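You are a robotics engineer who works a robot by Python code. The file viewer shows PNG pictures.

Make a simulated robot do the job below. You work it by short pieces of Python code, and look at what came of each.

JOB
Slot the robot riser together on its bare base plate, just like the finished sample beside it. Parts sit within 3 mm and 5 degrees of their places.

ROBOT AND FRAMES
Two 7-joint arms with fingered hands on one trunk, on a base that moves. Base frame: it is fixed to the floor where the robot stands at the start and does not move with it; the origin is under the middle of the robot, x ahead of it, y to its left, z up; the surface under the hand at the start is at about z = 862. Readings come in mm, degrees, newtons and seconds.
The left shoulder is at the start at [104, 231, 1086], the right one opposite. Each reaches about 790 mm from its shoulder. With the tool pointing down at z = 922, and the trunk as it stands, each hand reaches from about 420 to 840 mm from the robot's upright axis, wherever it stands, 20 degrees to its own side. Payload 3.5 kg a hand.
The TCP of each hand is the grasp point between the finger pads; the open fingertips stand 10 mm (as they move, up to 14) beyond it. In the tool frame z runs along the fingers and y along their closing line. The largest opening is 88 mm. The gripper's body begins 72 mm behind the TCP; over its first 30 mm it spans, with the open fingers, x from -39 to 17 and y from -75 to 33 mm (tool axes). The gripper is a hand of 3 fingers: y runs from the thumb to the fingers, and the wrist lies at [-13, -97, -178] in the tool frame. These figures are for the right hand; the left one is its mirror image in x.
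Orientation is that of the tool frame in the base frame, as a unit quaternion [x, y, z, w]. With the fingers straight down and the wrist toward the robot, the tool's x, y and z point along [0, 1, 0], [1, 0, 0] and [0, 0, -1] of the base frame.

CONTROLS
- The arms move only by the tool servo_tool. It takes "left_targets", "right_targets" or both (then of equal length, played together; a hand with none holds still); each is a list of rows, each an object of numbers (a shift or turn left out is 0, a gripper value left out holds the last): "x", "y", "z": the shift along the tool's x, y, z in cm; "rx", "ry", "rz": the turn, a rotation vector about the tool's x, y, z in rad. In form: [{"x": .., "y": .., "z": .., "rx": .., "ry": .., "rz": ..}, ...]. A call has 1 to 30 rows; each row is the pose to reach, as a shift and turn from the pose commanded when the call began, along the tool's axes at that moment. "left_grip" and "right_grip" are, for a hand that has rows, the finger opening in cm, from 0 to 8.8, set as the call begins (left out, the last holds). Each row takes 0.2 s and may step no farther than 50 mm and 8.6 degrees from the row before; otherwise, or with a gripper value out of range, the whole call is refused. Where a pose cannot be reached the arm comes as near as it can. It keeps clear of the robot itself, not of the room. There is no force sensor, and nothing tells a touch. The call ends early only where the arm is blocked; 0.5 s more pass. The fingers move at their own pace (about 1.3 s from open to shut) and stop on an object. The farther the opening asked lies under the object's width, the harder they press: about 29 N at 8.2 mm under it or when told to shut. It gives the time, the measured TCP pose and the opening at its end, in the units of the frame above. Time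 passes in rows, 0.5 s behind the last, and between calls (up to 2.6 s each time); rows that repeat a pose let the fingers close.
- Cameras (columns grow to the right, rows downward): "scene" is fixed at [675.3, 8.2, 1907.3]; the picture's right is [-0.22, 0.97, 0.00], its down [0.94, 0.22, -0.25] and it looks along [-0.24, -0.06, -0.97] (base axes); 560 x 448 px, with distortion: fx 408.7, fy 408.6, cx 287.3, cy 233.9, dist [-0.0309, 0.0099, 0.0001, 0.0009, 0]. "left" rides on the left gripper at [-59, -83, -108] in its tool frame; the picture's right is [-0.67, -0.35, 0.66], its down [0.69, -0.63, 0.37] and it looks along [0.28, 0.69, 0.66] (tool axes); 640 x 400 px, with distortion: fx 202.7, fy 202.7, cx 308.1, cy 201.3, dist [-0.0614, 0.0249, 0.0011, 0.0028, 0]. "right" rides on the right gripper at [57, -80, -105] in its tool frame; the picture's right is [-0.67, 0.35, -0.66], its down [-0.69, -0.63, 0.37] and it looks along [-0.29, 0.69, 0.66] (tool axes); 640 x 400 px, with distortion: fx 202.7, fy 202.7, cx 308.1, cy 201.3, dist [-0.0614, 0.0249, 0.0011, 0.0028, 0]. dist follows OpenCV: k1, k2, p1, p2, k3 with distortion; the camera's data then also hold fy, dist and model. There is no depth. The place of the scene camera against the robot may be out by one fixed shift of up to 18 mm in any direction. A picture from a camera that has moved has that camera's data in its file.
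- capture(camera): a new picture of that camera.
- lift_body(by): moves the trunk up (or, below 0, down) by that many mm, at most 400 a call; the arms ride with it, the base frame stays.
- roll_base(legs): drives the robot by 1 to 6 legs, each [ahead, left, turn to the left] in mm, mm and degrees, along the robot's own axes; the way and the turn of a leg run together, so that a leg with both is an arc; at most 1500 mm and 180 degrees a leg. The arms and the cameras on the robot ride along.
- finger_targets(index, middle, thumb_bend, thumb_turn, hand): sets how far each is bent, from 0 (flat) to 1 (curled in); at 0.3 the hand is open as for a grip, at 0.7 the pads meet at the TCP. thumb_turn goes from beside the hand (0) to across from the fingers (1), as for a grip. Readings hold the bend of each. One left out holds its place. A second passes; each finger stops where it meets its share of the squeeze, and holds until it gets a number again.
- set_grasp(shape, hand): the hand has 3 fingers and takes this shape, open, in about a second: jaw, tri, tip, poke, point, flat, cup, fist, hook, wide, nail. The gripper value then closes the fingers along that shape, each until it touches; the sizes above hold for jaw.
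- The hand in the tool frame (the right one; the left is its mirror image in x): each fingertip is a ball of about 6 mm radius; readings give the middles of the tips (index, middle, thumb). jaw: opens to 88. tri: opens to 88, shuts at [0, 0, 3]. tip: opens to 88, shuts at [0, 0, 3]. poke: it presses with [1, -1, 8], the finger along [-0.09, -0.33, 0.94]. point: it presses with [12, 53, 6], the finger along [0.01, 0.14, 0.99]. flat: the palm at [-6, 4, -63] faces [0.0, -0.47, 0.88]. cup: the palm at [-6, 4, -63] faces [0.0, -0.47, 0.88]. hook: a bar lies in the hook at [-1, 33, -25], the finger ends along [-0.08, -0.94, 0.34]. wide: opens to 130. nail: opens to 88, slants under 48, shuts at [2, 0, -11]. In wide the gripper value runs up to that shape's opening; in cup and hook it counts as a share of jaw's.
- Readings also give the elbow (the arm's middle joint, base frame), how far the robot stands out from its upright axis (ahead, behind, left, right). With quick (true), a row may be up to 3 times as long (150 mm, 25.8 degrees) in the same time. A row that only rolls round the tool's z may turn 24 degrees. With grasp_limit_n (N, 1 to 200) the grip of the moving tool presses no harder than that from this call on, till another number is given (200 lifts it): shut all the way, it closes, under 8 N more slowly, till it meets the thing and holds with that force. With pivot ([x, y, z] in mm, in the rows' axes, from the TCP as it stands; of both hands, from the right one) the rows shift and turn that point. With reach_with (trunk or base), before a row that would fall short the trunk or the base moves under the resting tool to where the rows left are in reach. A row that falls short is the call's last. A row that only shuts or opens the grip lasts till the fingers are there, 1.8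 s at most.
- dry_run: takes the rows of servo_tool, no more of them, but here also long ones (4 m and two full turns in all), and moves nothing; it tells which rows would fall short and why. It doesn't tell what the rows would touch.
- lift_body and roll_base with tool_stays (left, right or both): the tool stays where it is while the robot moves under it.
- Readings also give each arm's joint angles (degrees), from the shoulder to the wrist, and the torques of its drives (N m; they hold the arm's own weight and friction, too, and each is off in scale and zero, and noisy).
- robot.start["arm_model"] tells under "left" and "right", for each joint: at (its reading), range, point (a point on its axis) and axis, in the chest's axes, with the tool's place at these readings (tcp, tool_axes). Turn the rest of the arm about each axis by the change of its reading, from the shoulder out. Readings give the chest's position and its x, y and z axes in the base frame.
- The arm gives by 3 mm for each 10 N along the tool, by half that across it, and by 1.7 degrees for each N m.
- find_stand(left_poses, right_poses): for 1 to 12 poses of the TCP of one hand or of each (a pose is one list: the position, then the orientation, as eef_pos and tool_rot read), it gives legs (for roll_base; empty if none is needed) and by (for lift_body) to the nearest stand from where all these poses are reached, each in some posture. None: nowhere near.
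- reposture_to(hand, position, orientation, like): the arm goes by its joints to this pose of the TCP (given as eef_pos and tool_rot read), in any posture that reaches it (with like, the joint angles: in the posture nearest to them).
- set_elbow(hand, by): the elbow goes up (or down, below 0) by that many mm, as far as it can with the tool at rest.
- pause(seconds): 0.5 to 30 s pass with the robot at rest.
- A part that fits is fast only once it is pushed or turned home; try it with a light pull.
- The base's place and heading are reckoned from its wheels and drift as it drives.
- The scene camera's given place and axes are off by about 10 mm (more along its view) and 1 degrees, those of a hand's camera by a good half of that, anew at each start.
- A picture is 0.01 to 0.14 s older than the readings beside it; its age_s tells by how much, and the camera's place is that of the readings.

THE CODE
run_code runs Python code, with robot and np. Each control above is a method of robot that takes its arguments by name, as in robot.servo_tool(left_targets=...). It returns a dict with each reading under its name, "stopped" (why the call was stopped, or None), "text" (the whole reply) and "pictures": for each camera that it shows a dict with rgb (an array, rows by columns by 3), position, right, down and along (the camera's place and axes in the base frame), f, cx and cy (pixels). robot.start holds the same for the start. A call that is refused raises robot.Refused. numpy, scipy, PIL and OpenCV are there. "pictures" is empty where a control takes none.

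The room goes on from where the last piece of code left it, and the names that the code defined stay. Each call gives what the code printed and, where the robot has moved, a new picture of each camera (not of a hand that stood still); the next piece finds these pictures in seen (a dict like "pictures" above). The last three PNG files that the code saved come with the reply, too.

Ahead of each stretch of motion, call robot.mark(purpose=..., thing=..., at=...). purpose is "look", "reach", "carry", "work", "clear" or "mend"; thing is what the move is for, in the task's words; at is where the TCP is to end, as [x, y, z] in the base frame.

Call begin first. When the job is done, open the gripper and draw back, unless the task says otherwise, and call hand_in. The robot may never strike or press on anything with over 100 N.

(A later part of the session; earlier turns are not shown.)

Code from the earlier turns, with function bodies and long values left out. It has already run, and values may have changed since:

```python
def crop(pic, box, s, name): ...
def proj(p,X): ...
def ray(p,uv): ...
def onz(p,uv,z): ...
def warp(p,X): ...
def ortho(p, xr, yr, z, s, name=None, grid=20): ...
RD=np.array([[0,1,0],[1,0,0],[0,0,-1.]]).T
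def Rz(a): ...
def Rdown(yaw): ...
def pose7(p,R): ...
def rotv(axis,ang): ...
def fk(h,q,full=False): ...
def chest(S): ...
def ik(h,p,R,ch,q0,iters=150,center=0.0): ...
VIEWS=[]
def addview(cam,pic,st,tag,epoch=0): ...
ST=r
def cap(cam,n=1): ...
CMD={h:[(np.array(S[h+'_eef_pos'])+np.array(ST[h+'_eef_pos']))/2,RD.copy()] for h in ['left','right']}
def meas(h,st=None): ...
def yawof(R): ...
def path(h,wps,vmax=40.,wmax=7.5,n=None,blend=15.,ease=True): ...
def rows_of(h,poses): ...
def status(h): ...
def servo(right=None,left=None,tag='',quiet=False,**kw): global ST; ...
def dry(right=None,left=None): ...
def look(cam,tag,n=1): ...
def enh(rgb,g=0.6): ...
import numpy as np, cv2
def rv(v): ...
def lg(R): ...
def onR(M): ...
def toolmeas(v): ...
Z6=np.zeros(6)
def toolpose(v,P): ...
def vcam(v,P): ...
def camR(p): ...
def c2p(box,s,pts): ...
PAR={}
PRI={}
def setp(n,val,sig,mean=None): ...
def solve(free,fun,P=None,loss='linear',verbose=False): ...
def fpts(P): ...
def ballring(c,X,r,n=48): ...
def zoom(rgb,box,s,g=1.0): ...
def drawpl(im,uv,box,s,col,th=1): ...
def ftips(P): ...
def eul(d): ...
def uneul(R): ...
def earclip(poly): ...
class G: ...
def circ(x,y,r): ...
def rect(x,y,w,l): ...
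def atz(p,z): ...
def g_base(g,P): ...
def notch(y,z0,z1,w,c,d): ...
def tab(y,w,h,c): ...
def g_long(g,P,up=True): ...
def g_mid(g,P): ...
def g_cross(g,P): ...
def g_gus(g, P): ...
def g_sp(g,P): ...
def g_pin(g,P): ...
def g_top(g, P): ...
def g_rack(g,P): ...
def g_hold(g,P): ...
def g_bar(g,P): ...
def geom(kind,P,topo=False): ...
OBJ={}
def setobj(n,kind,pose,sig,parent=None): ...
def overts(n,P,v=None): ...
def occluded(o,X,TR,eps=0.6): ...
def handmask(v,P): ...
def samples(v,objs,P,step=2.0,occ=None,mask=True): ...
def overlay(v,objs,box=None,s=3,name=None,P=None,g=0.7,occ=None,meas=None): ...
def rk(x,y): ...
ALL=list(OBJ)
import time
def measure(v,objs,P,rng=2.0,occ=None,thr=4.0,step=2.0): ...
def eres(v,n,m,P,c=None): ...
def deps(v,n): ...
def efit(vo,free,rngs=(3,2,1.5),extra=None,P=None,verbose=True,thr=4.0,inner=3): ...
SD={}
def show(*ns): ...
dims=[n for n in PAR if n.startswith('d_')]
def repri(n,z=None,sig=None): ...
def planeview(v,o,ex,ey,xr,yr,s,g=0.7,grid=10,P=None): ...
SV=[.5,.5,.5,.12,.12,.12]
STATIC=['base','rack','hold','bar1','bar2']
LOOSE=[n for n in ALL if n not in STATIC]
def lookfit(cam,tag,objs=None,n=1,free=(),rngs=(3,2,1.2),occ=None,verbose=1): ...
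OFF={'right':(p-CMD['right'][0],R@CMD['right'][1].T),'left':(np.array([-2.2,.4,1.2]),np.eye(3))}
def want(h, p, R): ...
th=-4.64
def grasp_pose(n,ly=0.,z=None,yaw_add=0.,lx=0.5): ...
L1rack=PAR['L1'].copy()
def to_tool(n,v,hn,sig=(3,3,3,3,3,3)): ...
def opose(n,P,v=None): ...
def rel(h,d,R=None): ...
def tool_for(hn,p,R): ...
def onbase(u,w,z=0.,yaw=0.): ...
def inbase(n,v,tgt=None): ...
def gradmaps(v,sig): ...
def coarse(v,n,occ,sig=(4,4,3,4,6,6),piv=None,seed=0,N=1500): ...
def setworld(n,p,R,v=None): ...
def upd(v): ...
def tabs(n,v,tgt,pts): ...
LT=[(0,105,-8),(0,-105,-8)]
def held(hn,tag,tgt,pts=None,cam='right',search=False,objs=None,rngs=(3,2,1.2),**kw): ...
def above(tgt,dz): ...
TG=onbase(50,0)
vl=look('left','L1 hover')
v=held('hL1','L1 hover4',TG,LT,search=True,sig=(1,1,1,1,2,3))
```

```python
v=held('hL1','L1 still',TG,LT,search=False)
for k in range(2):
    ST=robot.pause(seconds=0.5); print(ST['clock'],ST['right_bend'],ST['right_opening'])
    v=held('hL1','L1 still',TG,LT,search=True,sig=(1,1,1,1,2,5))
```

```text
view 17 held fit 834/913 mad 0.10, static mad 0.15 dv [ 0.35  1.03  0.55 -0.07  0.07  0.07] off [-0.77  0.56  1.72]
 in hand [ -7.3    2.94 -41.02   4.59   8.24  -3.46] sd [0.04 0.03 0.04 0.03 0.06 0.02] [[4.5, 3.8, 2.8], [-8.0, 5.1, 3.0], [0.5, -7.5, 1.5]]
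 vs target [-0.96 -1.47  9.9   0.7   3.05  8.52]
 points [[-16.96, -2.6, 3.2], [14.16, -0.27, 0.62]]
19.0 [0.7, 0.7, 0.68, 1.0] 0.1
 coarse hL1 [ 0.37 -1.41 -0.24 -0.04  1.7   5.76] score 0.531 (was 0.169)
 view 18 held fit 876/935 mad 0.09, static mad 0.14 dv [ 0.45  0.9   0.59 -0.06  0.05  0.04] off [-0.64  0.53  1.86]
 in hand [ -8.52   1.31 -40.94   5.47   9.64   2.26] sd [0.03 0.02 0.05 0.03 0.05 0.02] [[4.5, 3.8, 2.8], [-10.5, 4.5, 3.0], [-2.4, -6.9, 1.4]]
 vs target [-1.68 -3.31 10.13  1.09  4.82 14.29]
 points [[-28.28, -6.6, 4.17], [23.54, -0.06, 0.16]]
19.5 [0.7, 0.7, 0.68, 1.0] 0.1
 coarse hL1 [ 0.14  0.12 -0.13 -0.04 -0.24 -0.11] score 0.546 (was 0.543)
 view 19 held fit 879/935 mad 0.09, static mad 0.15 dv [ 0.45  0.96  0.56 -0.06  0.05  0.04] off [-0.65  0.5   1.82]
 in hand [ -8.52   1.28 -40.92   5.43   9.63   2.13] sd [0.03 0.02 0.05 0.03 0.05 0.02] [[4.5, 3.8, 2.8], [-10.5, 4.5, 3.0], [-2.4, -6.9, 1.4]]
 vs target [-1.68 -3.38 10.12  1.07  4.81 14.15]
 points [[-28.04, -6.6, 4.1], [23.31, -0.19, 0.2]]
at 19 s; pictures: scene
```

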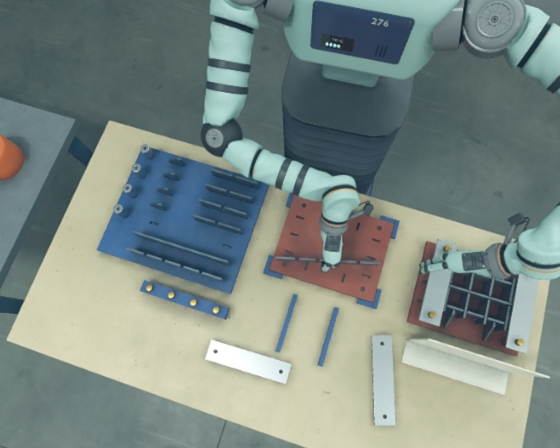

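```python
for i in (8,9,10,11): print(VIEWS[i]['tag'],VIEWS[i]['st']['right_joint torques'])
robot.mark(purpose='mend',thing='first long rib, turned in the grip',at=tool_for('hL1',*above(TG,12.5))[0].tolist())
servo(right=path('right',[rel('right',[0,0,2.5]),want('right',*tool_for('hL1',*above(TG,12.5)))],n=6),grasp_limit_n=12)
print(ST['clock'],ST['right_bend'],ST['right_opening'])
v=held('hL1','L1 12N',TG,LT,search=True,sig=(1.5,1.5,1,2,3,6))
ST=robot.pause(seconds=0.7); print(ST['clock'],ST['right_bend'],ST['right_opening'])
v=held('hL1','L1 12N',TG,LT,search=True,sig=(1,1,1,1,2,5))
```

```text
pregrasp L1 [7.76, 7.73, 5.94, 1.85, -0.25, 0.16, 0.06]
grasped L1 [8.12, 8.19, 5.7, 2.22, -0.11, 0.07, 0.08]
lifted L1 [9.94, 9.06, 7.72, 2.46, -0.49, 0.22, 0.09]
hover L1 [12.32, -1.23, 5.57, 4.9, -0.89, -0.28, 0.07]
right pos [462.4  54.1 914.5] yaw -7.0 err [-2.    0.36  1.84] [-0.27  0.04  0.02] open 1.1 q [51.7, 5.8, -68.4, 82.9, 37.9, -113.6, 120.9]
21.1 [0.71, 0.7, 0.67, 1.0] 1.1
 coarse hL1 [-0.94 -0.74 -1.62 -1.11 -2.55  0.48] score 0.561 (was 0.351)
 view 20 held fit 871/930 mad 0.09, static mad 0.20 dv [-0.28 -0.29  0.   -0.03  0.18 -0.06] off [-0.72  0.82  2.28]
 in hand [ -8.15  -0.18 -42.34   4.53   7.01   2.85] sd [0.03 0.02 0.05 0.03 0.05 0.02] [[5.3, 2.8, 2.6], [-8.6, 5.3, 2.7], [-2.1, -9.2, 1.9]]
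 vs target [ 0.42 -1.35 11.77 -1.09 -2.57  0.26]
 points [[0.3, -1.52, 1.78], [1.26, -1.48, 5.78]]
21.8 [0.71, 0.7, 0.68, 1.0] 1.0
 coarse hL1 [ 0.25  0.61 -0.47  1.55 -1.2  -0.39] score 0.563 (was 0.364)
 view 21 held fit 854/898 mad 0.09, static mad 0.19 dv [-0.34 -0.36  0.09 -0.02  0.18 -0.08] off [-0.8   0.88  2.37]
 in hand [ -7.5    1.66 -42.59   6.08   6.05   2.34] sd [0.03 0.03 0.05 0.03 0.05 0.02] [[6.5, 3.9, 2.6], [-8.6, 5.3, 2.7], [-0.9, -8.7, 2.4]]
 vs target [ 1.12  0.49 11.56  0.53 -3.58  0.12]
 points [[1.4, 0.56, 4.54], [1.84, 0.56, 2.62]]
at 22 s; pictures: scene, right
```

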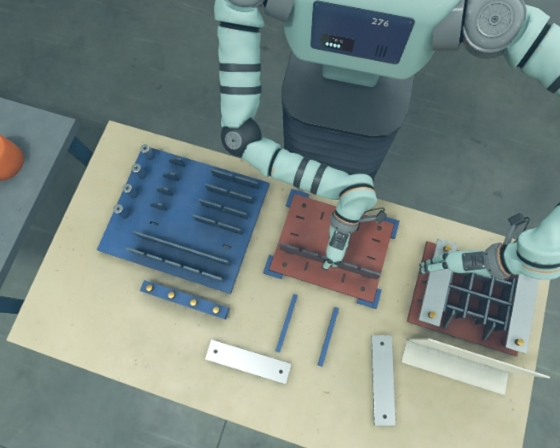

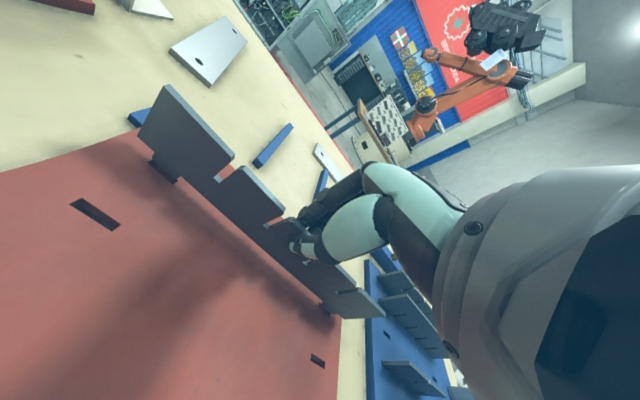

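```python
robot.mark(purpose='carry',thing='first long rib into the far slots',at=tool_for('hL1',*TG)[0].tolist())
servo(right=[want('right',*tool_for('hL1',*above(TG,dz))) for dz in (10.5,9.5,7.5,5.5)])
print(ST['clock'],ST['right_bend'],ST['right_opening'])
v=held('hL1','L1 enter',TG,LT,search=True,sig=(1,1,1.5,1,2,3))
overlay(v,ALL+['hL1'],(100,50,420,350),4,'a.png');
```

```text
right pos [465.   53.1 909.9] yaw -6.9 err [-0.96 -0.42  3.43] [-0.07 -0.23  0.19] open 1.1 q [52.8, 5.7, -68.0, 81.0, 41.2, -112.1, 119.3]
22.8 [0.71, 0.7, 0.68, 1.0] 1.1
 coarse hL1 [ 0.33 -0.02 -0.09  0.62 -1.96 -0.78] score 0.530 (was 0.362)
 view 22 held fit 828/878 mad 0.10, static mad 0.19 dv [-0.4   0.43 -0.07  0.01  0.11  0.02] off [-1.45  0.69  3.29]
 in hand [ -6.07   2.07 -42.63   6.67   4.28   1.63] sd [0.04 0.03 0.05 0.03 0.05 0.02] [[6.5, 3.9, 2.6], [-8.6, 5.3, 2.7], [-0.9, -8.7, 2.4]]
 vs target [ 1.05  0.29  6.46  0.92 -2.16 -0.53]
 points [[2.33, 0.4, 0.15], [0.39, 0.43, -3.21]]
at 23 s; pictures: scene, right, a.png
```

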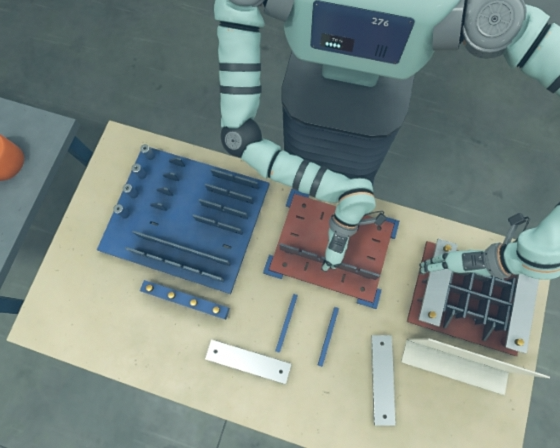

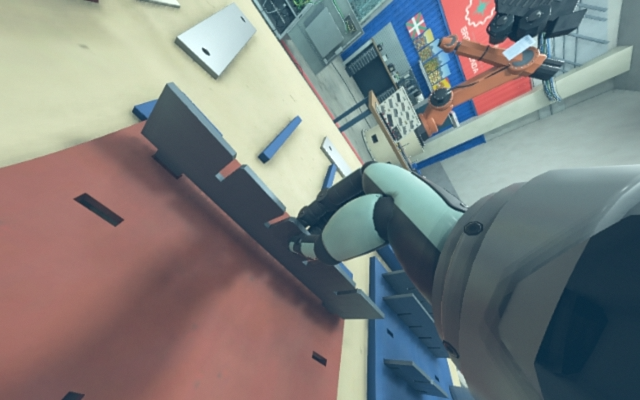

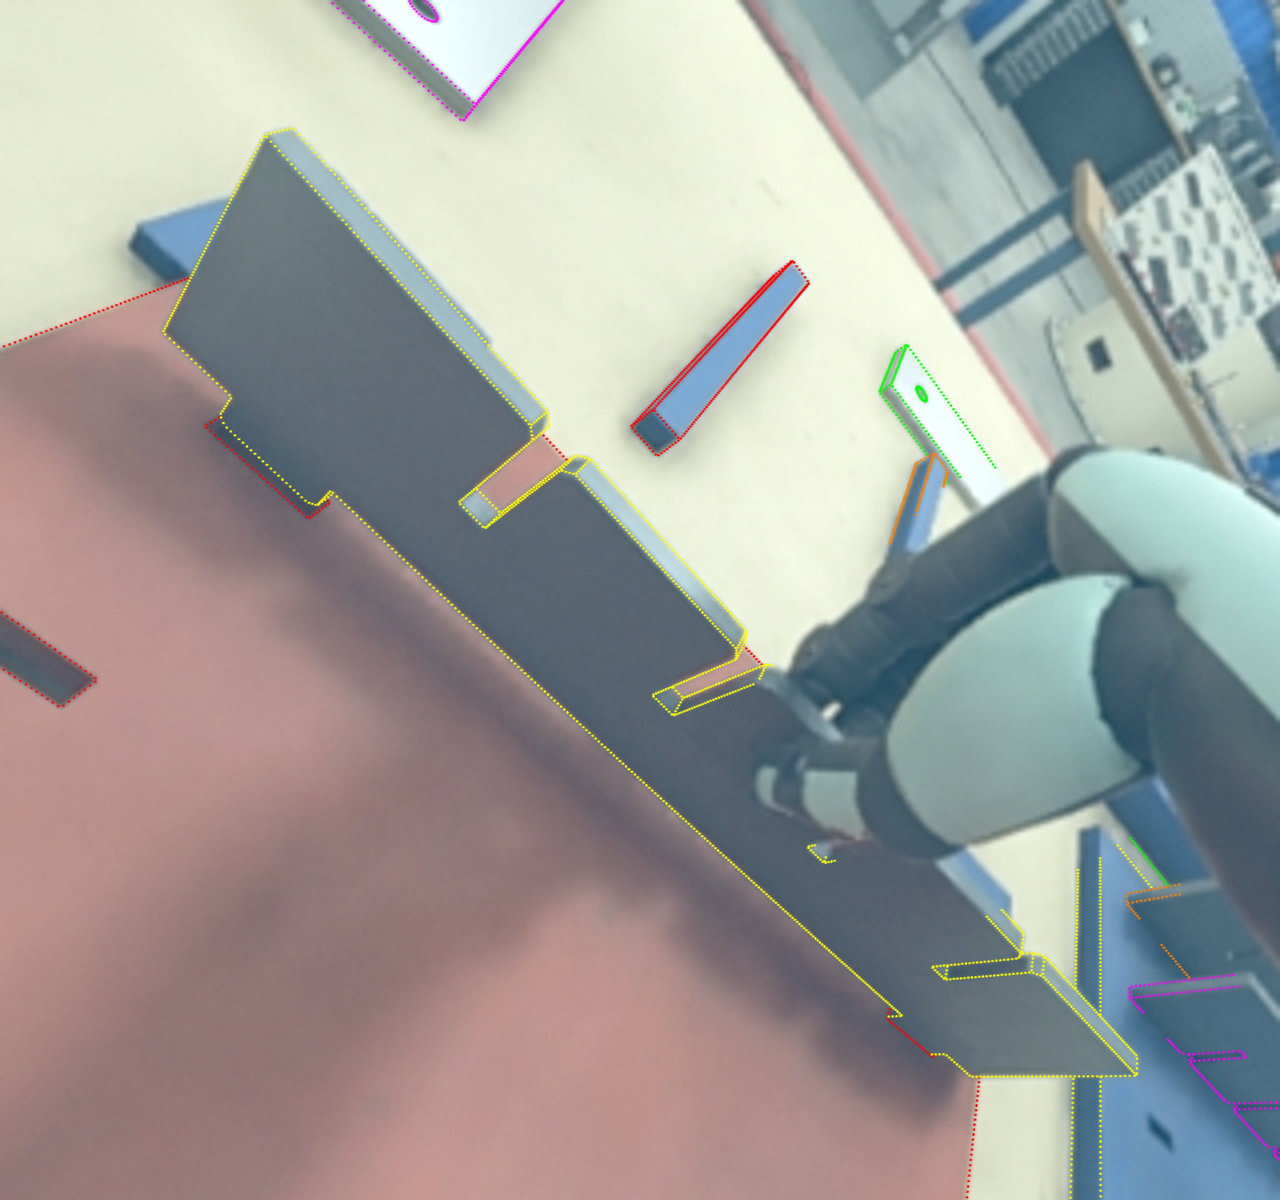

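```python
def tp_(tgt,d):  # pose given in target's frame
    return tgt[0]+tgt[1]@np.array(d[:3],float),tgt[1]@eul(d[3:])
seq=[[0.3,0.2,7.3,1.5,-2,-0.3],[-0.4,0,7.0,1.4,-2,0.15],[-0.5,0,6.0,1.0,-2,0.2],[-0.3,0,4.5,0.5,-1.5,0.1]]
servo(right=[want('right',*tool_for('hL1',*tp_(TG,d))) for d in seq])
print(ST['clock'],ST['right_bend'],ST['right_opening'])
v=held('hL1','L1 enter2',TG,LT,search=True,sig=(1,1,1.5,1,2,1))
```

```text
right pos [463.2  53.4 906.6] yaw -6.3 err [-1.89 -0.23  2.12] [-0.09 -0.14  0.06] open 1.0 q [52.8, 5.8, -68.2, 80.7, 41.5, -111.4, 118.3]
24.0 [0.71, 0.7, 0.68, 1.0] 1.0
 coarse hL1 [ 0.14  0.87 -0.31 -0.74 -0.74 -0.29] score 0.469 (was 0.421)
 view 23 held fit 745/873 mad 0.13, static mad 0.19 dv [0.32 0.35 0.14 0.13 0.08 0.02] off [-1.37  0.79  2.07]
 in hand [ -5.65   2.31 -42.82   5.92   3.74   1.5 ] sd [0.05 0.03 0.05 0.03 0.08 0.02] [[6.5, 3.9, 2.6], [-8.6, 5.3, 2.7], [0.5, -8.2, 3.1]]
 vs target [ 0.21  0.42  3.12 -0.08 -2.03 -0.12]
 points [[0.71, 0.41, -5.02], [0.28, 0.41, -4.73]]
at 24 s; pictures: scene, right
```

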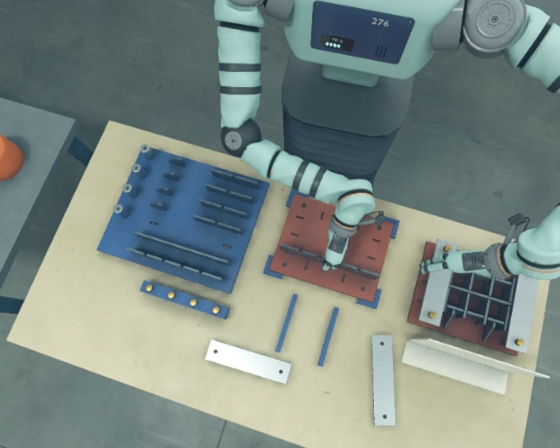

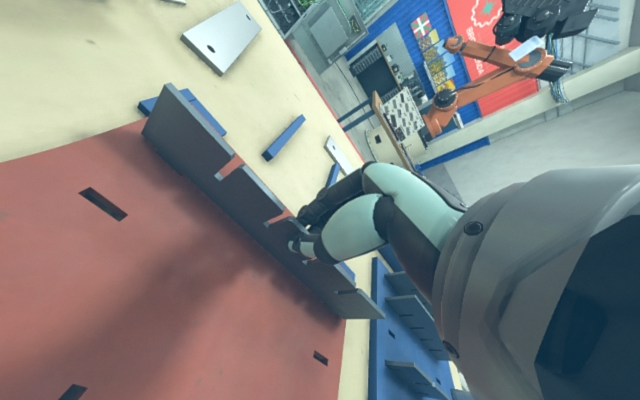

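```python
robot.mark(purpose='work',thing='first long rib, pressed home',at=tool_for('hL1',*TG)[0].tolist())
servo(right=[want('right',*tool_for('hL1',*tp_(TG,d))) for d in ([0,0.2,1,0,-1,0],[0,0.1,-1.5,0,0,0],[0,0.1,-2.8,0,0,0])])
print(ST['clock'],ST['right_bend'],ST['right_opening'],ST['right_joint torques'])
v=held('hL1','L1 home',TG,LT,search=True,sig=(1,1,1.5,1,2,1))
overlay(v,ALL+['hL1'],(100,50,420,350),4,'a.png');
```

```text
right pos [464.1  53.4 903. ] yaw -6.2 err [-2.27  0.25  4.51] [ 0.1  -0.06  0.1 ] open 1.0 q [53.1, 5.7, -67.4, 79.3, 43.0, -109.7, 116.4]
24.9 [0.71, 0.71, 0.68, 1.0] 1.0 [11.03, -0.63, 4.55, 3.3, -0.36, -0.14, 0.06]
 coarse hL1 [ 0.06  0.19  0.3  -0.14 -0.34 -0.2 ] score 0.521 (was 0.510)
 view 24 held fit 806/856 mad 0.13, static mad 0.17 dv [-0.04 -0.37  0.22  0.02  0.07  0.05] off [-1.22  0.72  4.29]
 in hand [ -5.35   2.38 -42.38   5.9    3.36   1.4 ] sd [0.05 0.03 0.05 0.03 0.07 0.02] [[6.5, 3.9, 2.6], [-8.6, 5.3, 2.7], [-0.6, -9.9, 3.3]]
 vs target [ 0.33  0.21 -0.13  0.06 -0.26 -0.13]
 points [[0.61, 0.22, -8.02], [0.13, 0.22, -8.25]]
at 25 s; pictures: scene, right, a.png
```

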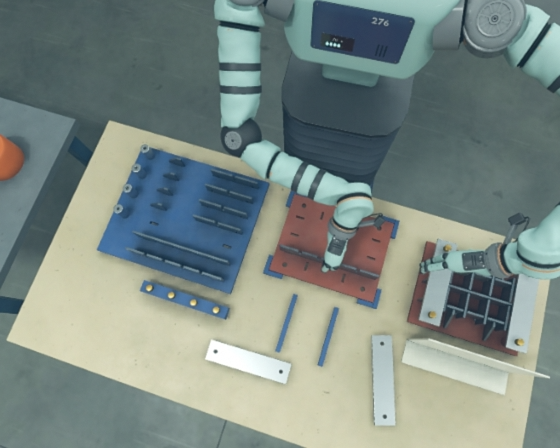

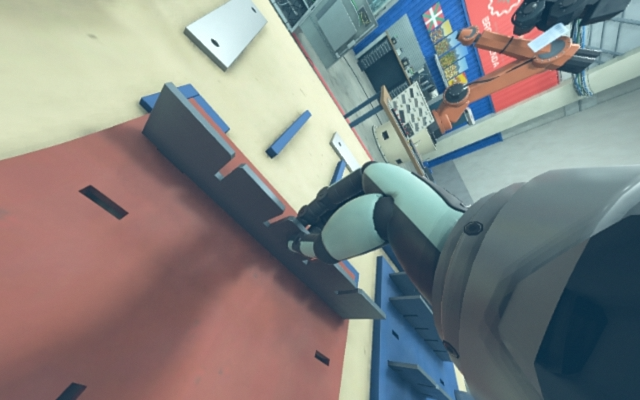

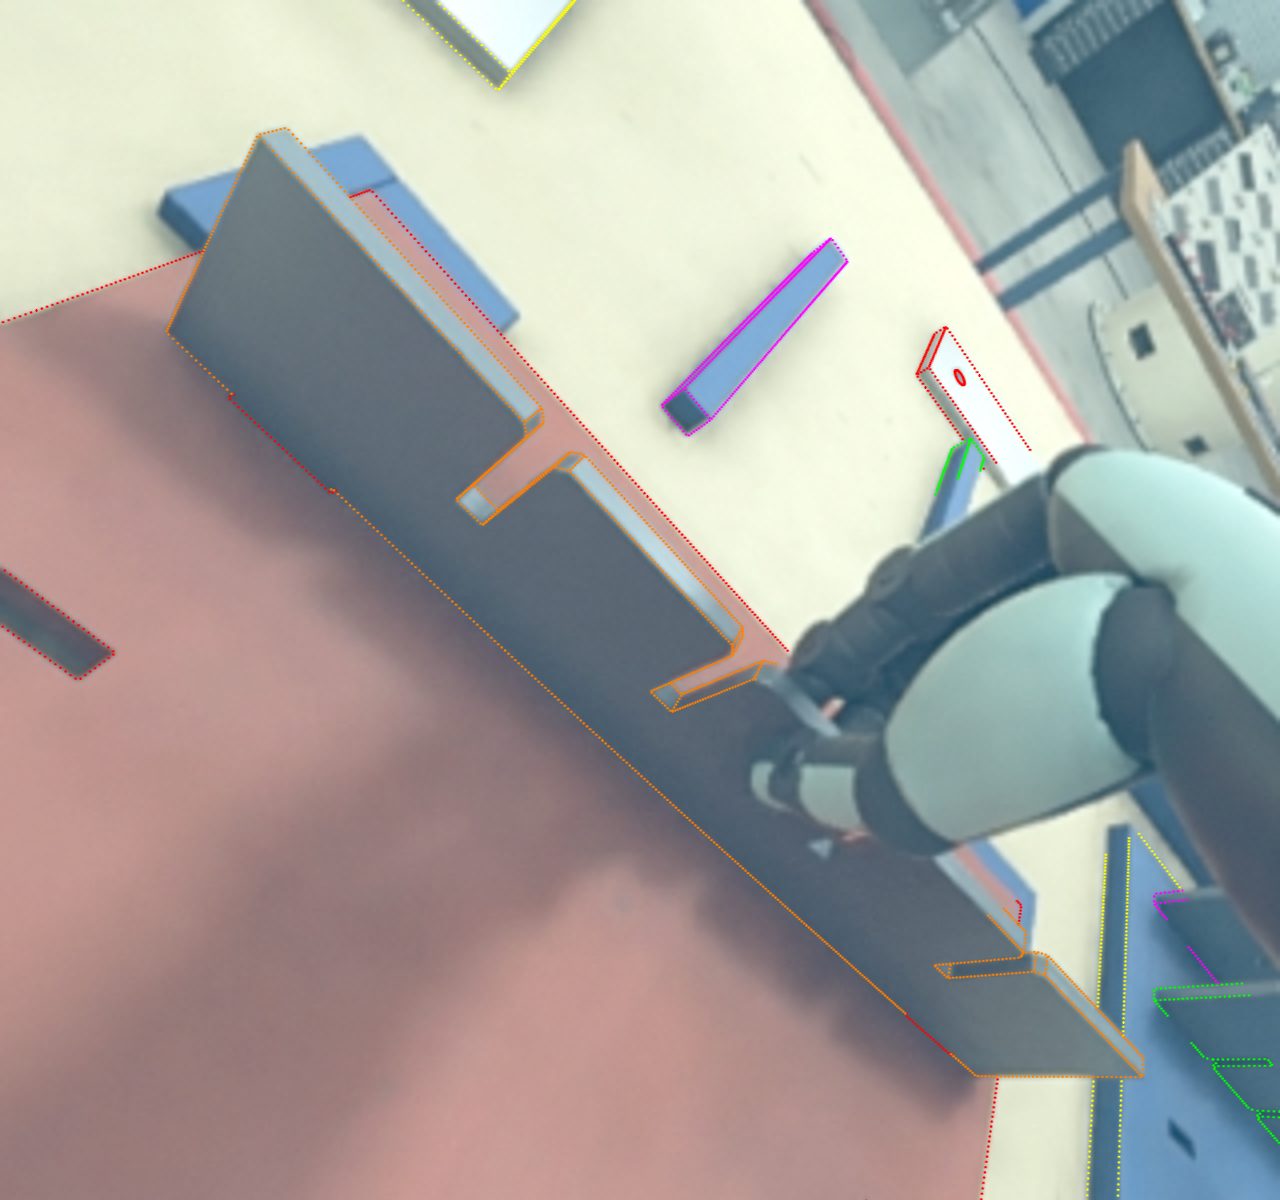

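```python
def place(n,hn,v,sig=(.5,.5,.2,.1,1,.3)):
    p,R=opose(hn,PAR,v); n2=n+'p'; setobj(n2,OBJ[hn][0],np.r_[p,uneul(R)],sig); ALL.append(n2); return n2
place('L1','hL1',v)
def grasp_for(n,loc,e=(0,4,1),g=(-2,0,-2.5),yaw_add=0.):
    p,R=opose(n,PAR); R0=Rz(PAR[n][5]); F=R0@Rz(yaw_add)@eul(e).T
    return p+R0@np.array(loc,float)-F@np.array(g,float),F@RD
def relax(h): # commanded pose without the press
    return rel(h,[0,0,0])
OFF['right']=(np.array([-1.1,0.2,2.9]),rv([0.2,0,0]))
gp,gR=grasp_for('L3',(0,0,35)); print(gp,uneul(gR@RD.T))
robot.mark(purpose='clear',thing='first long rib',at=(CMD['right'][0]+[0,0,40]).tolist())
servo(right=[rel('right',[0,0,1]),rel('right',[0,0,2]),rel('right',[0,0,12]),rel('right',[0,0,35])],right_grip=2.2,quiet=True)
v=lookfit('right','released L1',free=['L1p']); print(inbase('L1p',v,TG))
robot.mark(purpose='reach',thing='second outer long rib',at=gp.tolist())
ps=path('right',[rel('right',[8,-30,14]),want('right',gp+[0,10,50],gR),want('right',gp+[0,0,25],gR),want('right',gp,gR)],vmax=42,blend=12)
servo(right=ps)
v=lookfit('right','pregrasp L3'); print(gp)
```

```text
[ 559.15 -326.88  899.72] [ 0.07 -4.   -5.63]
view 25 right released L1 mad 0.15 
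 tool [464.28  53.75 935.58] yaw -6.21 dv [-0.04 -0.01  0.76  0.06  0.08 -0.08] | tool-cmd [-2.09  0.6   2.09] [0.23 0.1  0.11]
[ 0.24  0.19 -0.21  0.05 -0.16 -0.18]
right pos [ 558.8 -329.5  901.8] yaw -5.7 err [-2.44 -2.03  4.17] [-0.38 -0.17  0.04] open 21.5 q [39.6, 55.9, -52.4, 85.1, 47.1, -55.5, 69.9]
view 26 right pregrasp L3 mad 0.14 
 tool [ 559.84 -328.68  901.22] yaw -5.73 dv [ 0.24  0.2  -0.67  0.01  0.03 -0.04] | tool-cmd [-1.4 -1.2  3.6] [-0.35 -0.02 -0.03]
[ 559.15 -326.88  899.72]
at 29 s; pictures: scene, right
```

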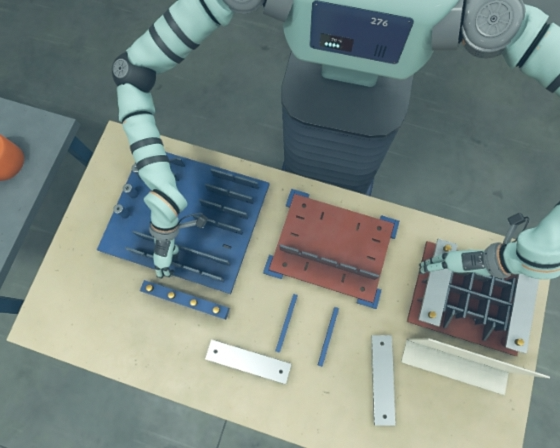

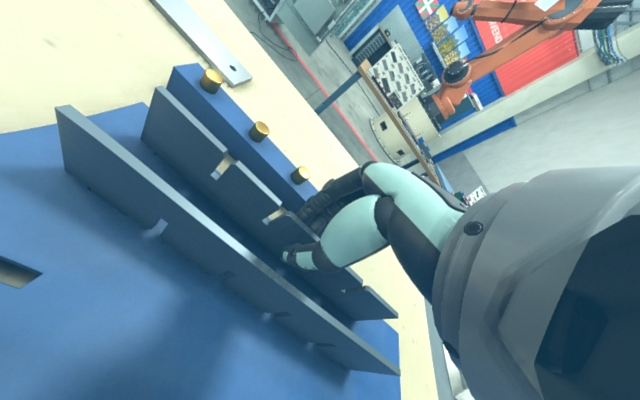

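```python
ALL0=[n for n in OBJ if n in STATIC+LOOSE]
def vobjs(v):
    objs=list(v.get('objs',ALL0))
    if 'held' in v:
        hn,pose=v['held']; n='h%d'%v['id']
        if n not in OBJ: setobj(n,OBJ[hn][0],pose,3,'tool')
        objs=[n if o==hn else o for o in objs]
    return objs
PAR['L1']=L1rack.copy(); repri('L1',862,[10,10,.3,.02,.5,2])
VIEWS[10]['held']=('hL1',np.array([-4.89,1.09,-40.63,3.25,4.42,3.24])); VIEWS[11]['held']=('hL1',np.array([-5.54,0.52,-40.87,2.06,5.24,-1.45]))
for n in STATIC+['T1','T2']: PRI[n]=(PRI[n][0],PRI[n][1])
use=[0,1,2,3,4,5,6,7,8,10,11,13,14,16,20,24,25,26]
def globalfit(use,rngs=(1.5,1.2),more=(),**kw):
    vo=[(VIEWS[i],vobjs(VIEWS[i])) for i in use]
    objs=sorted({o for v,ob in vo for o in ob})
    free=objs+dims+['cam_scene','cam_left','cam_right']+['v%d'%i for i in use if VIEWS[i]['cam']!='scene']+list(more)
    return efit(vo,free,rngs=rngs,extra=ftips,**kw)
PRI['d_top']=(np.array([210,50,7,85,8.8]),np.array([.3,.3,2,.01,1]))
t0=time.time(); M=globalfit(use); print(time.time()-t0)
show('cam_scene','cam_left','cam_right',*dims,*ALL); print(np.array([PAR['v%d'%i] for i in use if VIEWS[i]['cam']!='scene']))
```

```text
view 0 scene start mad 0.15 
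view 1 right start mad 0.13 
view 2 left start mad 0.10 
view 3 left lifted mad 0.10 
view 4 right lifted mad 0.13 
view 5 right hover1 mad 0.12 
view 6 left obs mad 0.15 
view 7 scene clear mad 0.14 
view 8 right pregrasp L1 mad 0.12 
view 10 right lifted L1 mad 0.11 
view 11 right hover L1 mad 0.11 
view 13 right L1 hover2 mad 0.11 
view 14 right L1 hover3 mad 0.11 
view 16 right L1 hover4 mad 0.11 
view 20 right L1 12N mad 0.12 
view 24 right L1 home mad 0.12 
view 25 right released L1 mad 0.12 
view 26 right pregrasp L3 mad 0.12 
53.613871335983276
cam_scene [-4.24 -1.83  5.57 -0.6  -0.08  0.18] +- [0.8  0.69 0.26 0.03 0.04 0.04]
 cam_left [-5.7  -4.99 -4.47 -0.58 -0.33  0.07] +- [0.4  0.38 0.33 0.07 0.07 0.08]
cam_right [  4.42 -13.28 -13.45  -0.    -0.48   0.02] +- [0.31 0.31 0.17 0.04 0.03 0.05]
   d_base [219.92 279.87   9.77  50.   105.    22.84   5.86  72.49  49.99  22.83  85.01 105.    12.66] +- [0.06 0.04 0.08 0.01 0.01 0.03 0.01 0.04 0.01 0.07 0.01 0.01 0.04]
   d_long [259.57  50.  ] +- [0.05 0.01]
    d_rib [49.97  4.9   6.09  1.86 25.69] +- [0.02 0.01 0.02 0.02 0.03]
    d_tab [105.    21.94   8.15   1.68] +- [0.01 0.1  0.06 0.14]
  d_cross [131.67  50.  ] +- [0.06 0.01]
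    d_gus [19.5  25.23 44.51 11.8   9.65] +- [0.01 0.26 0.15 0.14 0.34]
   d_gtab [21.63  9.    1.5 ] +- [0.93 1.   1.  ]
     d_sp [23.76 49.85  7.62 12.    8.  ] +- [0.05 0.08 0.12 1.   1.  ]
    d_pin [15.55 13.43  8.   25.  ] +- [0.04 0.05 1.   5.  ]
    d_top [209.97  49.37   7.37  85.     8.45] +- [0.09 0.05 0.04 0.01 0.11]
   d_rack [320.03 380.04  11.18] +- [0.09 0.13 0.05]
   d_hold [ 29.74 229.5   29.57] +- [0.06 0.11 0.07]
    d_bar [149.25  11.88  10.72] +- [0.15 0.04 0.06]
     base [412.32  56.02 860.09  -0.     0.01  -4.63] +- [0.28 0.28 0.08 0.01 0.01 0.04]
     rack [ 419.71 -350.96  861.69    0.01    0.01   -4.61] +- [0.37 0.29 0.08 0.01 0.01 0.04]
     hold [ 635.7  -282.89  879.9     0.     -0.     -4.65] +- [0.35 0.29 0.09 0.01 0.01 0.04]
       L2 [ 512.26 -323.23  861.99   -0.01   -0.18   -4.66] +- [0.36 0.28 0.08 0.02 0.04 0.04]
       L3 [ 557.3  -326.81  861.94    0.     -0.47   -4.66] +- [0.36 0.28 0.08 0.02 0.06 0.04]
       C4 [ 427.6  -251.26  849.94   -0.     -0.08   -4.65] +- [0.33 0.28 0.09 0.02 0.05 0.04]
       C3 [ 382.55 -247.73  850.08   -0.01   -0.     -4.67] +- [0.33 0.29 0.11 0.02 0.04 0.04]
       C2 [ 337.64 -244.11  850.14    0.      0.01   -4.67] +- [0.34 0.3  0.13 0.02 0.08 0.05]
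       C1 [ 292.72 -240.28  850.01   -0.      0.08   -4.72] +- [0.39 0.33 0.23 0.02 0.24 0.05]
       G4 [ 413.63 -421.49  862.23   -0.      0.16   -4.37] +- [0.41 0.35 0.21 0.05 0.12 0.14]
       G3 [ 368.7  -417.88  862.03   -0.01    0.11   -4.5 ] +- [0.41 0.34 0.24 0.05 0.14 0.18]
       G2 [ 323.82 -414.24  861.99   -0.      0.06   -4.59] +- [0.44 0.37 0.28 0.05 0.32 0.34]
       G1 [ 278.92 -410.65  861.99   -0.     -0.07   -4.65] +- [0.43 0.36 0.29 0.05 0.27 0.28]
       S1 [ 272.15 -494.56  861.8    -0.02    0.01    0.  ] +- [0.44 0.36 0.28 0.05 0.05 0.01]
       S2 [ 331.98 -499.36  861.74   -0.02    0.02   -0.  ] +- [0.44 0.34 0.23 0.05 0.05 0.01]
       S3 [ 391.78 -504.11  862.1    -0.02    0.01    0.  ] +- [0.44 0.36 0.19 0.05 0.05 0.01]
       S4 [ 451.61 -509.03  861.98   -0.04    0.02   -0.  ] +- [0.45 0.32 0.13 0.05 0.05 0.01]
       P1 [ 643.08 -193.22  879.97   -0.     -0.     -0.  ] +- [0.34 0.29 0.12 0.05 0.05 0.01]
       P2 [ 638.38 -253.    879.91   -0.01   -0.01   -0.  ] +- [0.36 0.29 0.12 0.05 0.05 0.01]
       P3 [ 633.17 -312.72  880.25   -0.01   -0.01   -0.  ] +- [0.38 0.3  0.13 0.05 0.05 0.01]
       P4 [ 628.54 -372.46  879.96   -0.01    0.      0.  ] +- [0.4  0.33 0.18 0.05 0.05 0.01]
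       T1 [746.   -88.71 849.96  -0.01   0.    86.92] +- [0.3  0.32 0.1  0.01 0.01 0.05]
       T2 [711.37 244.52 850.34  -0.    -0.01  12.06] +- [0.33 0.31 0.12 0.01 0.01 0.04]
     bar1 [632.34 -16.8  861.48  -0.    -0.    -4.56] +- [0.3  0.29 0.1  0.01 0.01 0.05]
     bar2 [641.27  92.94 861.39   0.    -0.    -4.54] +- [0.3  0.29 0.11 0.01 0.01 0.05]
      L1p [462.39  52.15 859.97   0.05  -0.16  -4.81] +- [0.28 0.28 0.1  0.04 0.08 0.04]
[[-0.16 -0.63  0.73 -0.11 -0.07 -0.02]
 [-0.03 -0.73 -0.73  0.01  0.    0.01]
 [ 0.67  0.7   0.27  0.03 -0.01  0.06]
 [-0.43 -0.37  0.52 -0.02 -0.01  0.06]
 [ 0.46 -0.19 -0.6  -0.   -0.02 -0.05]
 [-0.17  0.84  0.63 -0.03  0.04 -0.08]
 [-0.59  0.01 -0.12  0.07  0.01  0.  ]
 [ 0.15 -0.56 -0.12  0.05  0.01 -0.  ]
 [-0.38  1.02 -0.13  0.12 -0.02  0.03]
 [ 0.25 -0.6   0.3   0.02  0.    0.03]
 [ 0.37  0.36 -0.03  0.02 -0.06  0.01]
 [ 0.26  0.96  0.38 -0.08 -0.03  0.06]
 [-0.36 -0.31 -0.1  -0.05  0.12 -0.06]
 [-0.1  -0.4   0.08 -0.01 -0.01  0.04]
 [-0.12 -0.03  0.63  0.03  0.01 -0.08]
 [ 0.21  0.12 -0.78 -0.01  0.01 -0.05]]
at 29 s; pictures: none, as the robot has not moved
```

```python
upd(VIEWS[26])
gp,gR=grasp_for('L3',(0,0,35))
servo(right=[want('right',gp,gR)]*3,right_grip=0.0,grasp_limit_n=14)
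print(ST['clock'],ST['right_fingertips'],ST['right_bend'])
setp('L3',PAR['L3'],[3,3,1,.5,5,1]); L3rack=PAR['L3'].copy()
v=lookfit('right','grasped L3',free=['L3']); print(PAR['L3']-L3rack)
to_tool('L3',v,'hL3'); print(PAR['hL3']); ALL.remove('L3'); PAR['L3']=L3rack
TG=onbase(-50,0)
robot.mark(purpose='carry',thing='second outer long rib to the near slots',at=tool_for('hL3',*above(TG,12))[0].tolist())
servo(right=path('right',[rel('right',[0,0,30])],vmax=12))
v=held('hL3','L3 lifted',(L3rack[:3],Rz(th)),LT,search=True,sig=(1.5,1.5,1.5,2,3,4))
```

```text
right pos [ 559.8 -327.4  897.9] yaw -5.9 err [-0.75 -1.69  1.81] [ 0.01  0.13 -0.21] open 1.9 q [39.6, 55.7, -52.4, 84.7, 47.8, -55.0, 69.6]
30.9 [[5.1, 4.1, 2.9], [-7.9, 4.8, 3.4], [-0.3, -8.2, 2.0]] [0.71, 0.7, 0.68, 1.0]
view 27 right grasped L3 mad 0.11 
 tool [ 559.29 -326.65  899.04] yaw -5.80 dv [ 0.14  0.42  0.54 -0.07 -0.01 -0.  ] | tool-cmd [-1.27 -0.94  2.95] [-0.13  0.13 -0.16]
[-0.1   0.01 -0.03  0.04  0.16 -0.  ]
[ -4.52  -0.56 -36.91  -0.18   3.5    1.13]
right pos [ 559.  -325.8  928.1] yaw -5.9 err [-1.55 -0.09  2.01] [ 0.01  0.13 -0.21] open 2.2 q [41.9, 58.9, -52.8, 88.9, 51.6, -58.4, 71.4]
 coarse hL3 [-0.02  0.37 -0.91  0.73 -1.04 -0.16] score 0.560 (was 0.508)
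 view 28 held fit 853/902 mad 0.08, static mad 0.12 dv [ 0.09  0.3  -1.   -0.02 -0.06  0.02] off [-0.71  0.86  1.38]
 in hand [ -4.11   0.35 -37.65   0.51   2.55   0.91] sd [0.03 0.03 0.05 0.03 0.04 0.02] [[5.3, 3.4, 1.6], [-7.9, 4.8, 3.4], [-0.3, -8.2, 2.0]]
 vs target [ 0.78  2.77 27.7   0.78 -1.27 -0.18]
 points [[1.29, 2.87, 21.14], [0.63, 2.89, 18.26]]
at 32 s; pictures: scene, right
```

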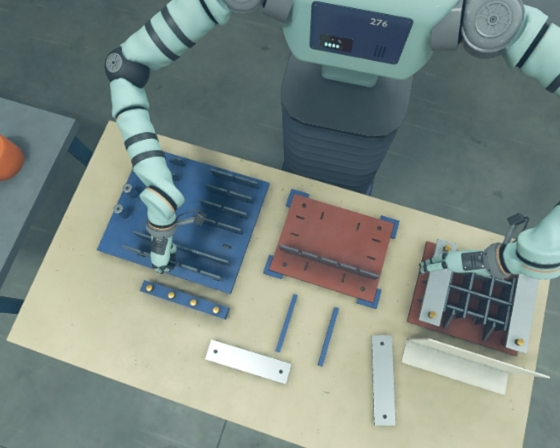

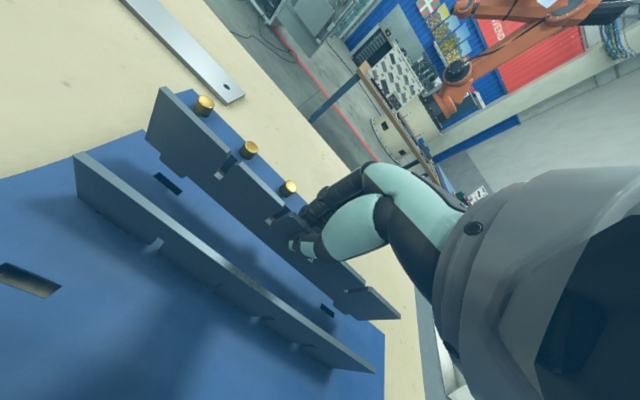

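```python
W=lambda hn,p,R: want('right',*tool_for(hn,np.asarray(p,float),R))
ps=path('right',[W('hL3',[556,-315,942],Rz(th)),W('hL3',TG[0]+[8,-25,82],TG[1]),W('hL3',*above(TG,45)),W('hL3',*above(TG,14))],vmax=32,blend=14); print(len(ps)); dry(right=ps)
servo(right=ps)
v=held('hL3','L3 hover',TG,LT,search=True,sig=(1.5,1.5,1.5,2,3,4))
overlay(v,ALL+['hL3'],(0,0,420,400),3,'a.png');
```

```text
18
every row is in reach
right fingertips at the last pose, as now bent (base frame): [[369.0, 65.0, 911.0], [369.0, 51.0, 910.0], [356.0, 60.0, 910.0]]
right pos [363.7  60.6 913.1] yaw -5.5 err [-1.91  1.68  2.6 ] [-0.07 -0.03 -0.11] open 0.5 q [49.9, 10.0, -75.7, 101.6, 53.1, -126.8, 138.9]
 coarse hL3 [  0.54  -1.66  -1.29  -0.27  -0.09 -10.08] score 0.563 (was 0.106)
 view 29 held fit 863/921 mad 0.09, static mad 0.12 dv [ 1.01 -0.18 -0.38 -0.02  0.    0.03] off [-0.94  1.06  3.34]
 in hand [ -3.8   -1.04 -38.58  -0.18   2.51  -9.12] sd [0.04 0.03 0.05 0.03 0.05 0.02] [[2.2, 5.1, 3.3], [-10.3, 2.7, 4.0], [-0.3, -8.1, 2.0]]
 vs target [ 0.15 -1.21 15.05 -0.18 -0.18 -9.94]
 points [[18.3, -2.82, 6.72], [-17.95, 0.34, 7.37]]
at 37 s; pictures: scene, right, a.png
```

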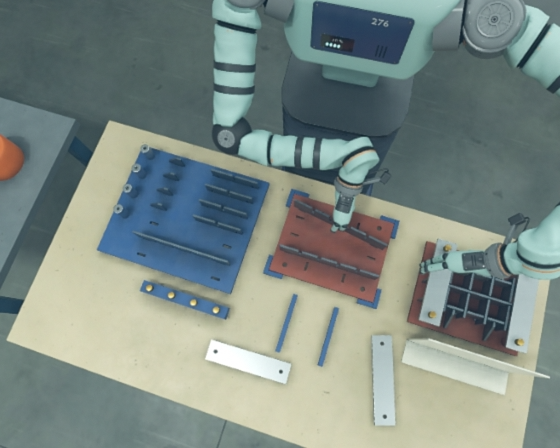

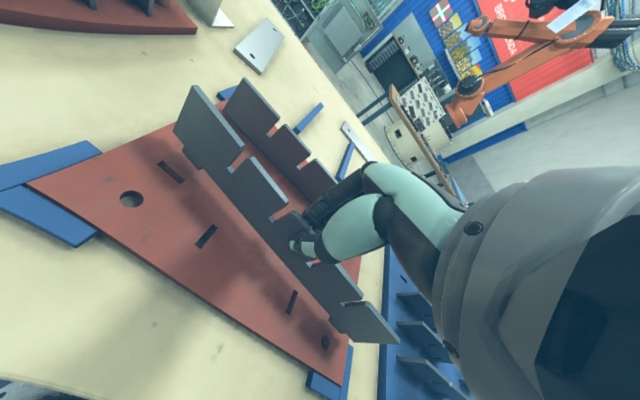

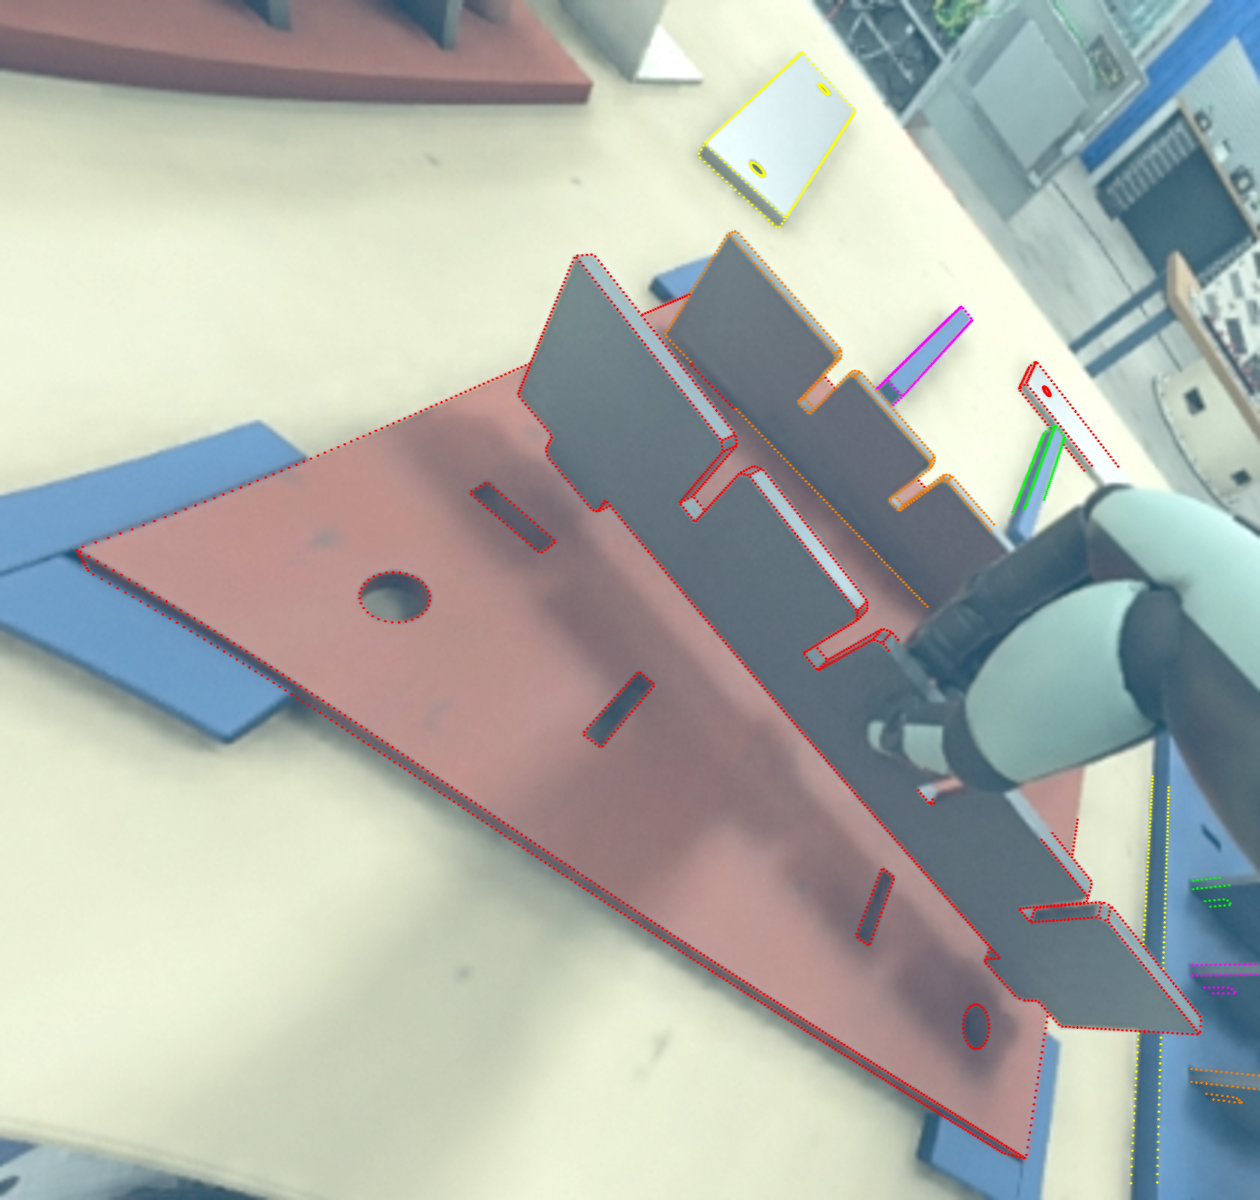

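```python
servo(right=path('right',[W('hL3',*above(TG,11.5))],n=4))
v=held('hL3','L3 hover2',TG,LT,search=True,sig=(1.5,1.5,1.5,2,3,4))
```

```text
right pos [365.4  60.2 909.6] yaw 4.6 err [-0.04 -0.16  2.64] [-0.25 -0.24  0.01] open 2.8 q [53.1, 14.0, -79.5, 103.9, 49.4, -114.4, 128.7]
 coarse hL3 [-1.62  0.82  0.11  1.32 -0.11 17.17] score 0.499 (was 0.083)
 view 30 held fit 885/938 mad 0.08, static mad 0.12 dv [-0.28  0.44 -0.18  0.01  0.09 -0.08] off [-0.3   0.74  1.85]
 in hand [ -4.85   0.23 -38.44   1.81   2.48   7.99] sd [0.03 0.02 0.05 0.03 0.04 0.02] [[5.5, 2.5, 2.1], [-5.8, 4.0, 3.7], [-1.8, -9.0, 2.4]]
 vs target [-0.52  0.7  10.09  1.02 -0.01 17.13]
 points [[-31.49, -3.84, 3.96], [30.37, 5.51, 0.22]]
at 38 s; pictures: scene, right
```

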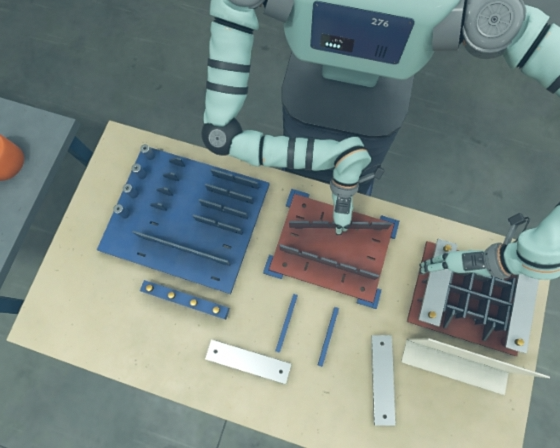

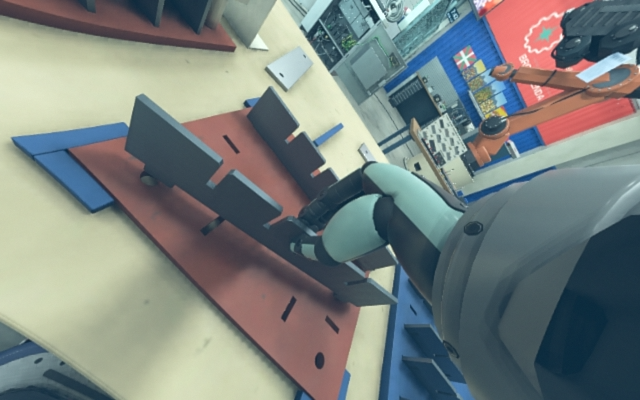

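```python
PAR['hL3'][5]=3.0
robot.mark(purpose='mend',thing='second outer long rib, turned in the grip',at=tool_for('hL3',*above(TG,12))[0].tolist())
servo(right=path('right',[rel('right',[0,0,2.5]),W('hL3',*above(TG,12.5))],n=7),grasp_limit_n=9)
print(ST['clock'],ST['right_bend'])
v=held('hL3','L3 hover3',TG,LT,search=True,sig=(1.5,1.5,1.5,2,3,7))
```

```text
right pos [364.3  60.9 910.7] yaw -7.7 err [-1.7   1.11  1.34] [-0.03  0.09 -0.12] open 1.2 q [49.3, 8.3, -75.0, 99.6, 54.7, -129.9, 140.9]
39.7 [0.7, 0.71, 0.68, 1.0]
 coarse hL3 [ 0.95 -1.02 -1.18 -1.84 -0.09 -4.83] score 0.545 (was 0.224)
 view 31 held fit 828/891 mad 0.08, static mad 0.12 dv [-0.01 -0.47  0.79  0.02  0.13  0.03] off [-1.43  0.86  1.86]
 in hand [ -4.27  -1.67 -39.34  -0.33   2.74  -1.78] sd [0.04 0.03 0.05 0.03 0.05 0.02] [[5.1, 4.7, 3.0], [-9.4, 3.1, 2.7], [-1.7, -8.2, 2.1]]
 vs target [-0.86 -1.78 11.71 -1.73  0.48 -4.87]
 points [[7.95, -2.44, 0.54], [-9.86, -1.59, 6.89]]
at 40 s; pictures: scene, right
```

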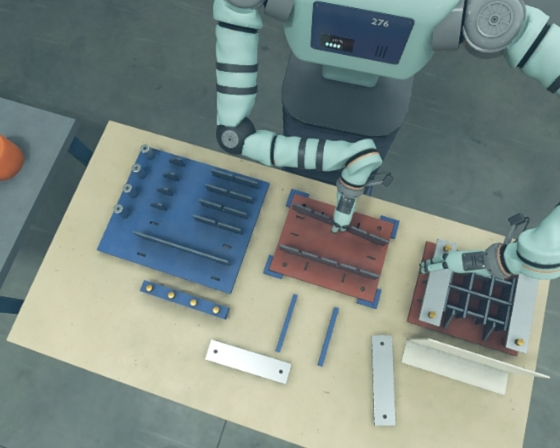

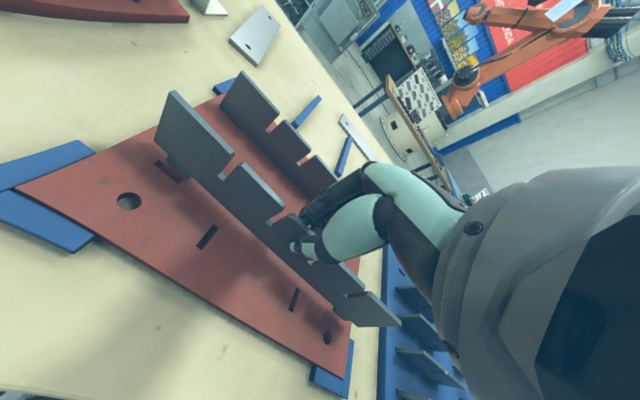

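```python
def bytabs(tgt,a,b,roll=0.,half=105.,depth=8.):
    """part pose from the wanted offsets of its +y end point a and -y end point b (target frame; z of the tab bottoms)"""
    a=np.array(a,float); b=np.array(b,float); m=(a+b)/2; d=a-b+[0,2*half,0]
    yaw=np.degrees(np.arctan2(-d[0],d[1])); pit=np.degrees(np.arcsin(d[2]/np.linalg.norm(d))); R=eul([pit,roll,yaw])
    return tgt[0]+tgt[1]@(m+R@[0,0,depth]),tgt[1]@R
robot.mark(purpose='carry',thing='second outer long rib into the near slots',at=tool_for('hL3',*TG)[0].tolist())
ps=path('right',[W('hL3',*bytabs(TG,(4,-1,2.5),(-5,-1,6))),W('hL3',*bytabs(TG,(0,0,2),(0,0,5)))],n=5,blend=1)+[W('hL3',*bytabs(TG,(0,0,z),(0,0,z+4))) for z in (0.5,-1.5)]
servo(right=ps)
v=held('hL3','L3 land',TG,LT,search=True,sig=(1.5,1.5,1.5,2,3,5))
```

```text
right pos [365.1  61.3 906.8] yaw -2.7 err [-1.35 -0.19  0.61] [0.08 0.19 0.05] open 0.8 q [51.1, 10.8, -77.5, 101.3, 51.6, -122.5, 135.9]
 coarse hL3 [ 0.31  0.2  -0.7   0.88 -0.3  -3.39] score 0.534 (was 0.219)
 view 32 held fit 823/892 mad 0.09, static mad 0.13 dv [ 0.09  0.37  1.22  0.05  0.02 -0.01] off [-0.96  0.52  2.21]
 in hand [ -4.27  -0.72 -39.69   0.3    2.7   -5.28] sd [0.04 0.03 0.05 0.03 0.05 0.02] [[5.1, 4.7, 3.0], [-10.5, 3.6, 2.8], [-1.0, -9.4, 2.2]]
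 vs target [ 0.53  0.89  8.47 -0.14 -0.12 -3.31]
 points [[6.6, 0.7, 0.2], [-5.52, 1.05, 0.73]]
at 42 s; pictures: scene, right
```

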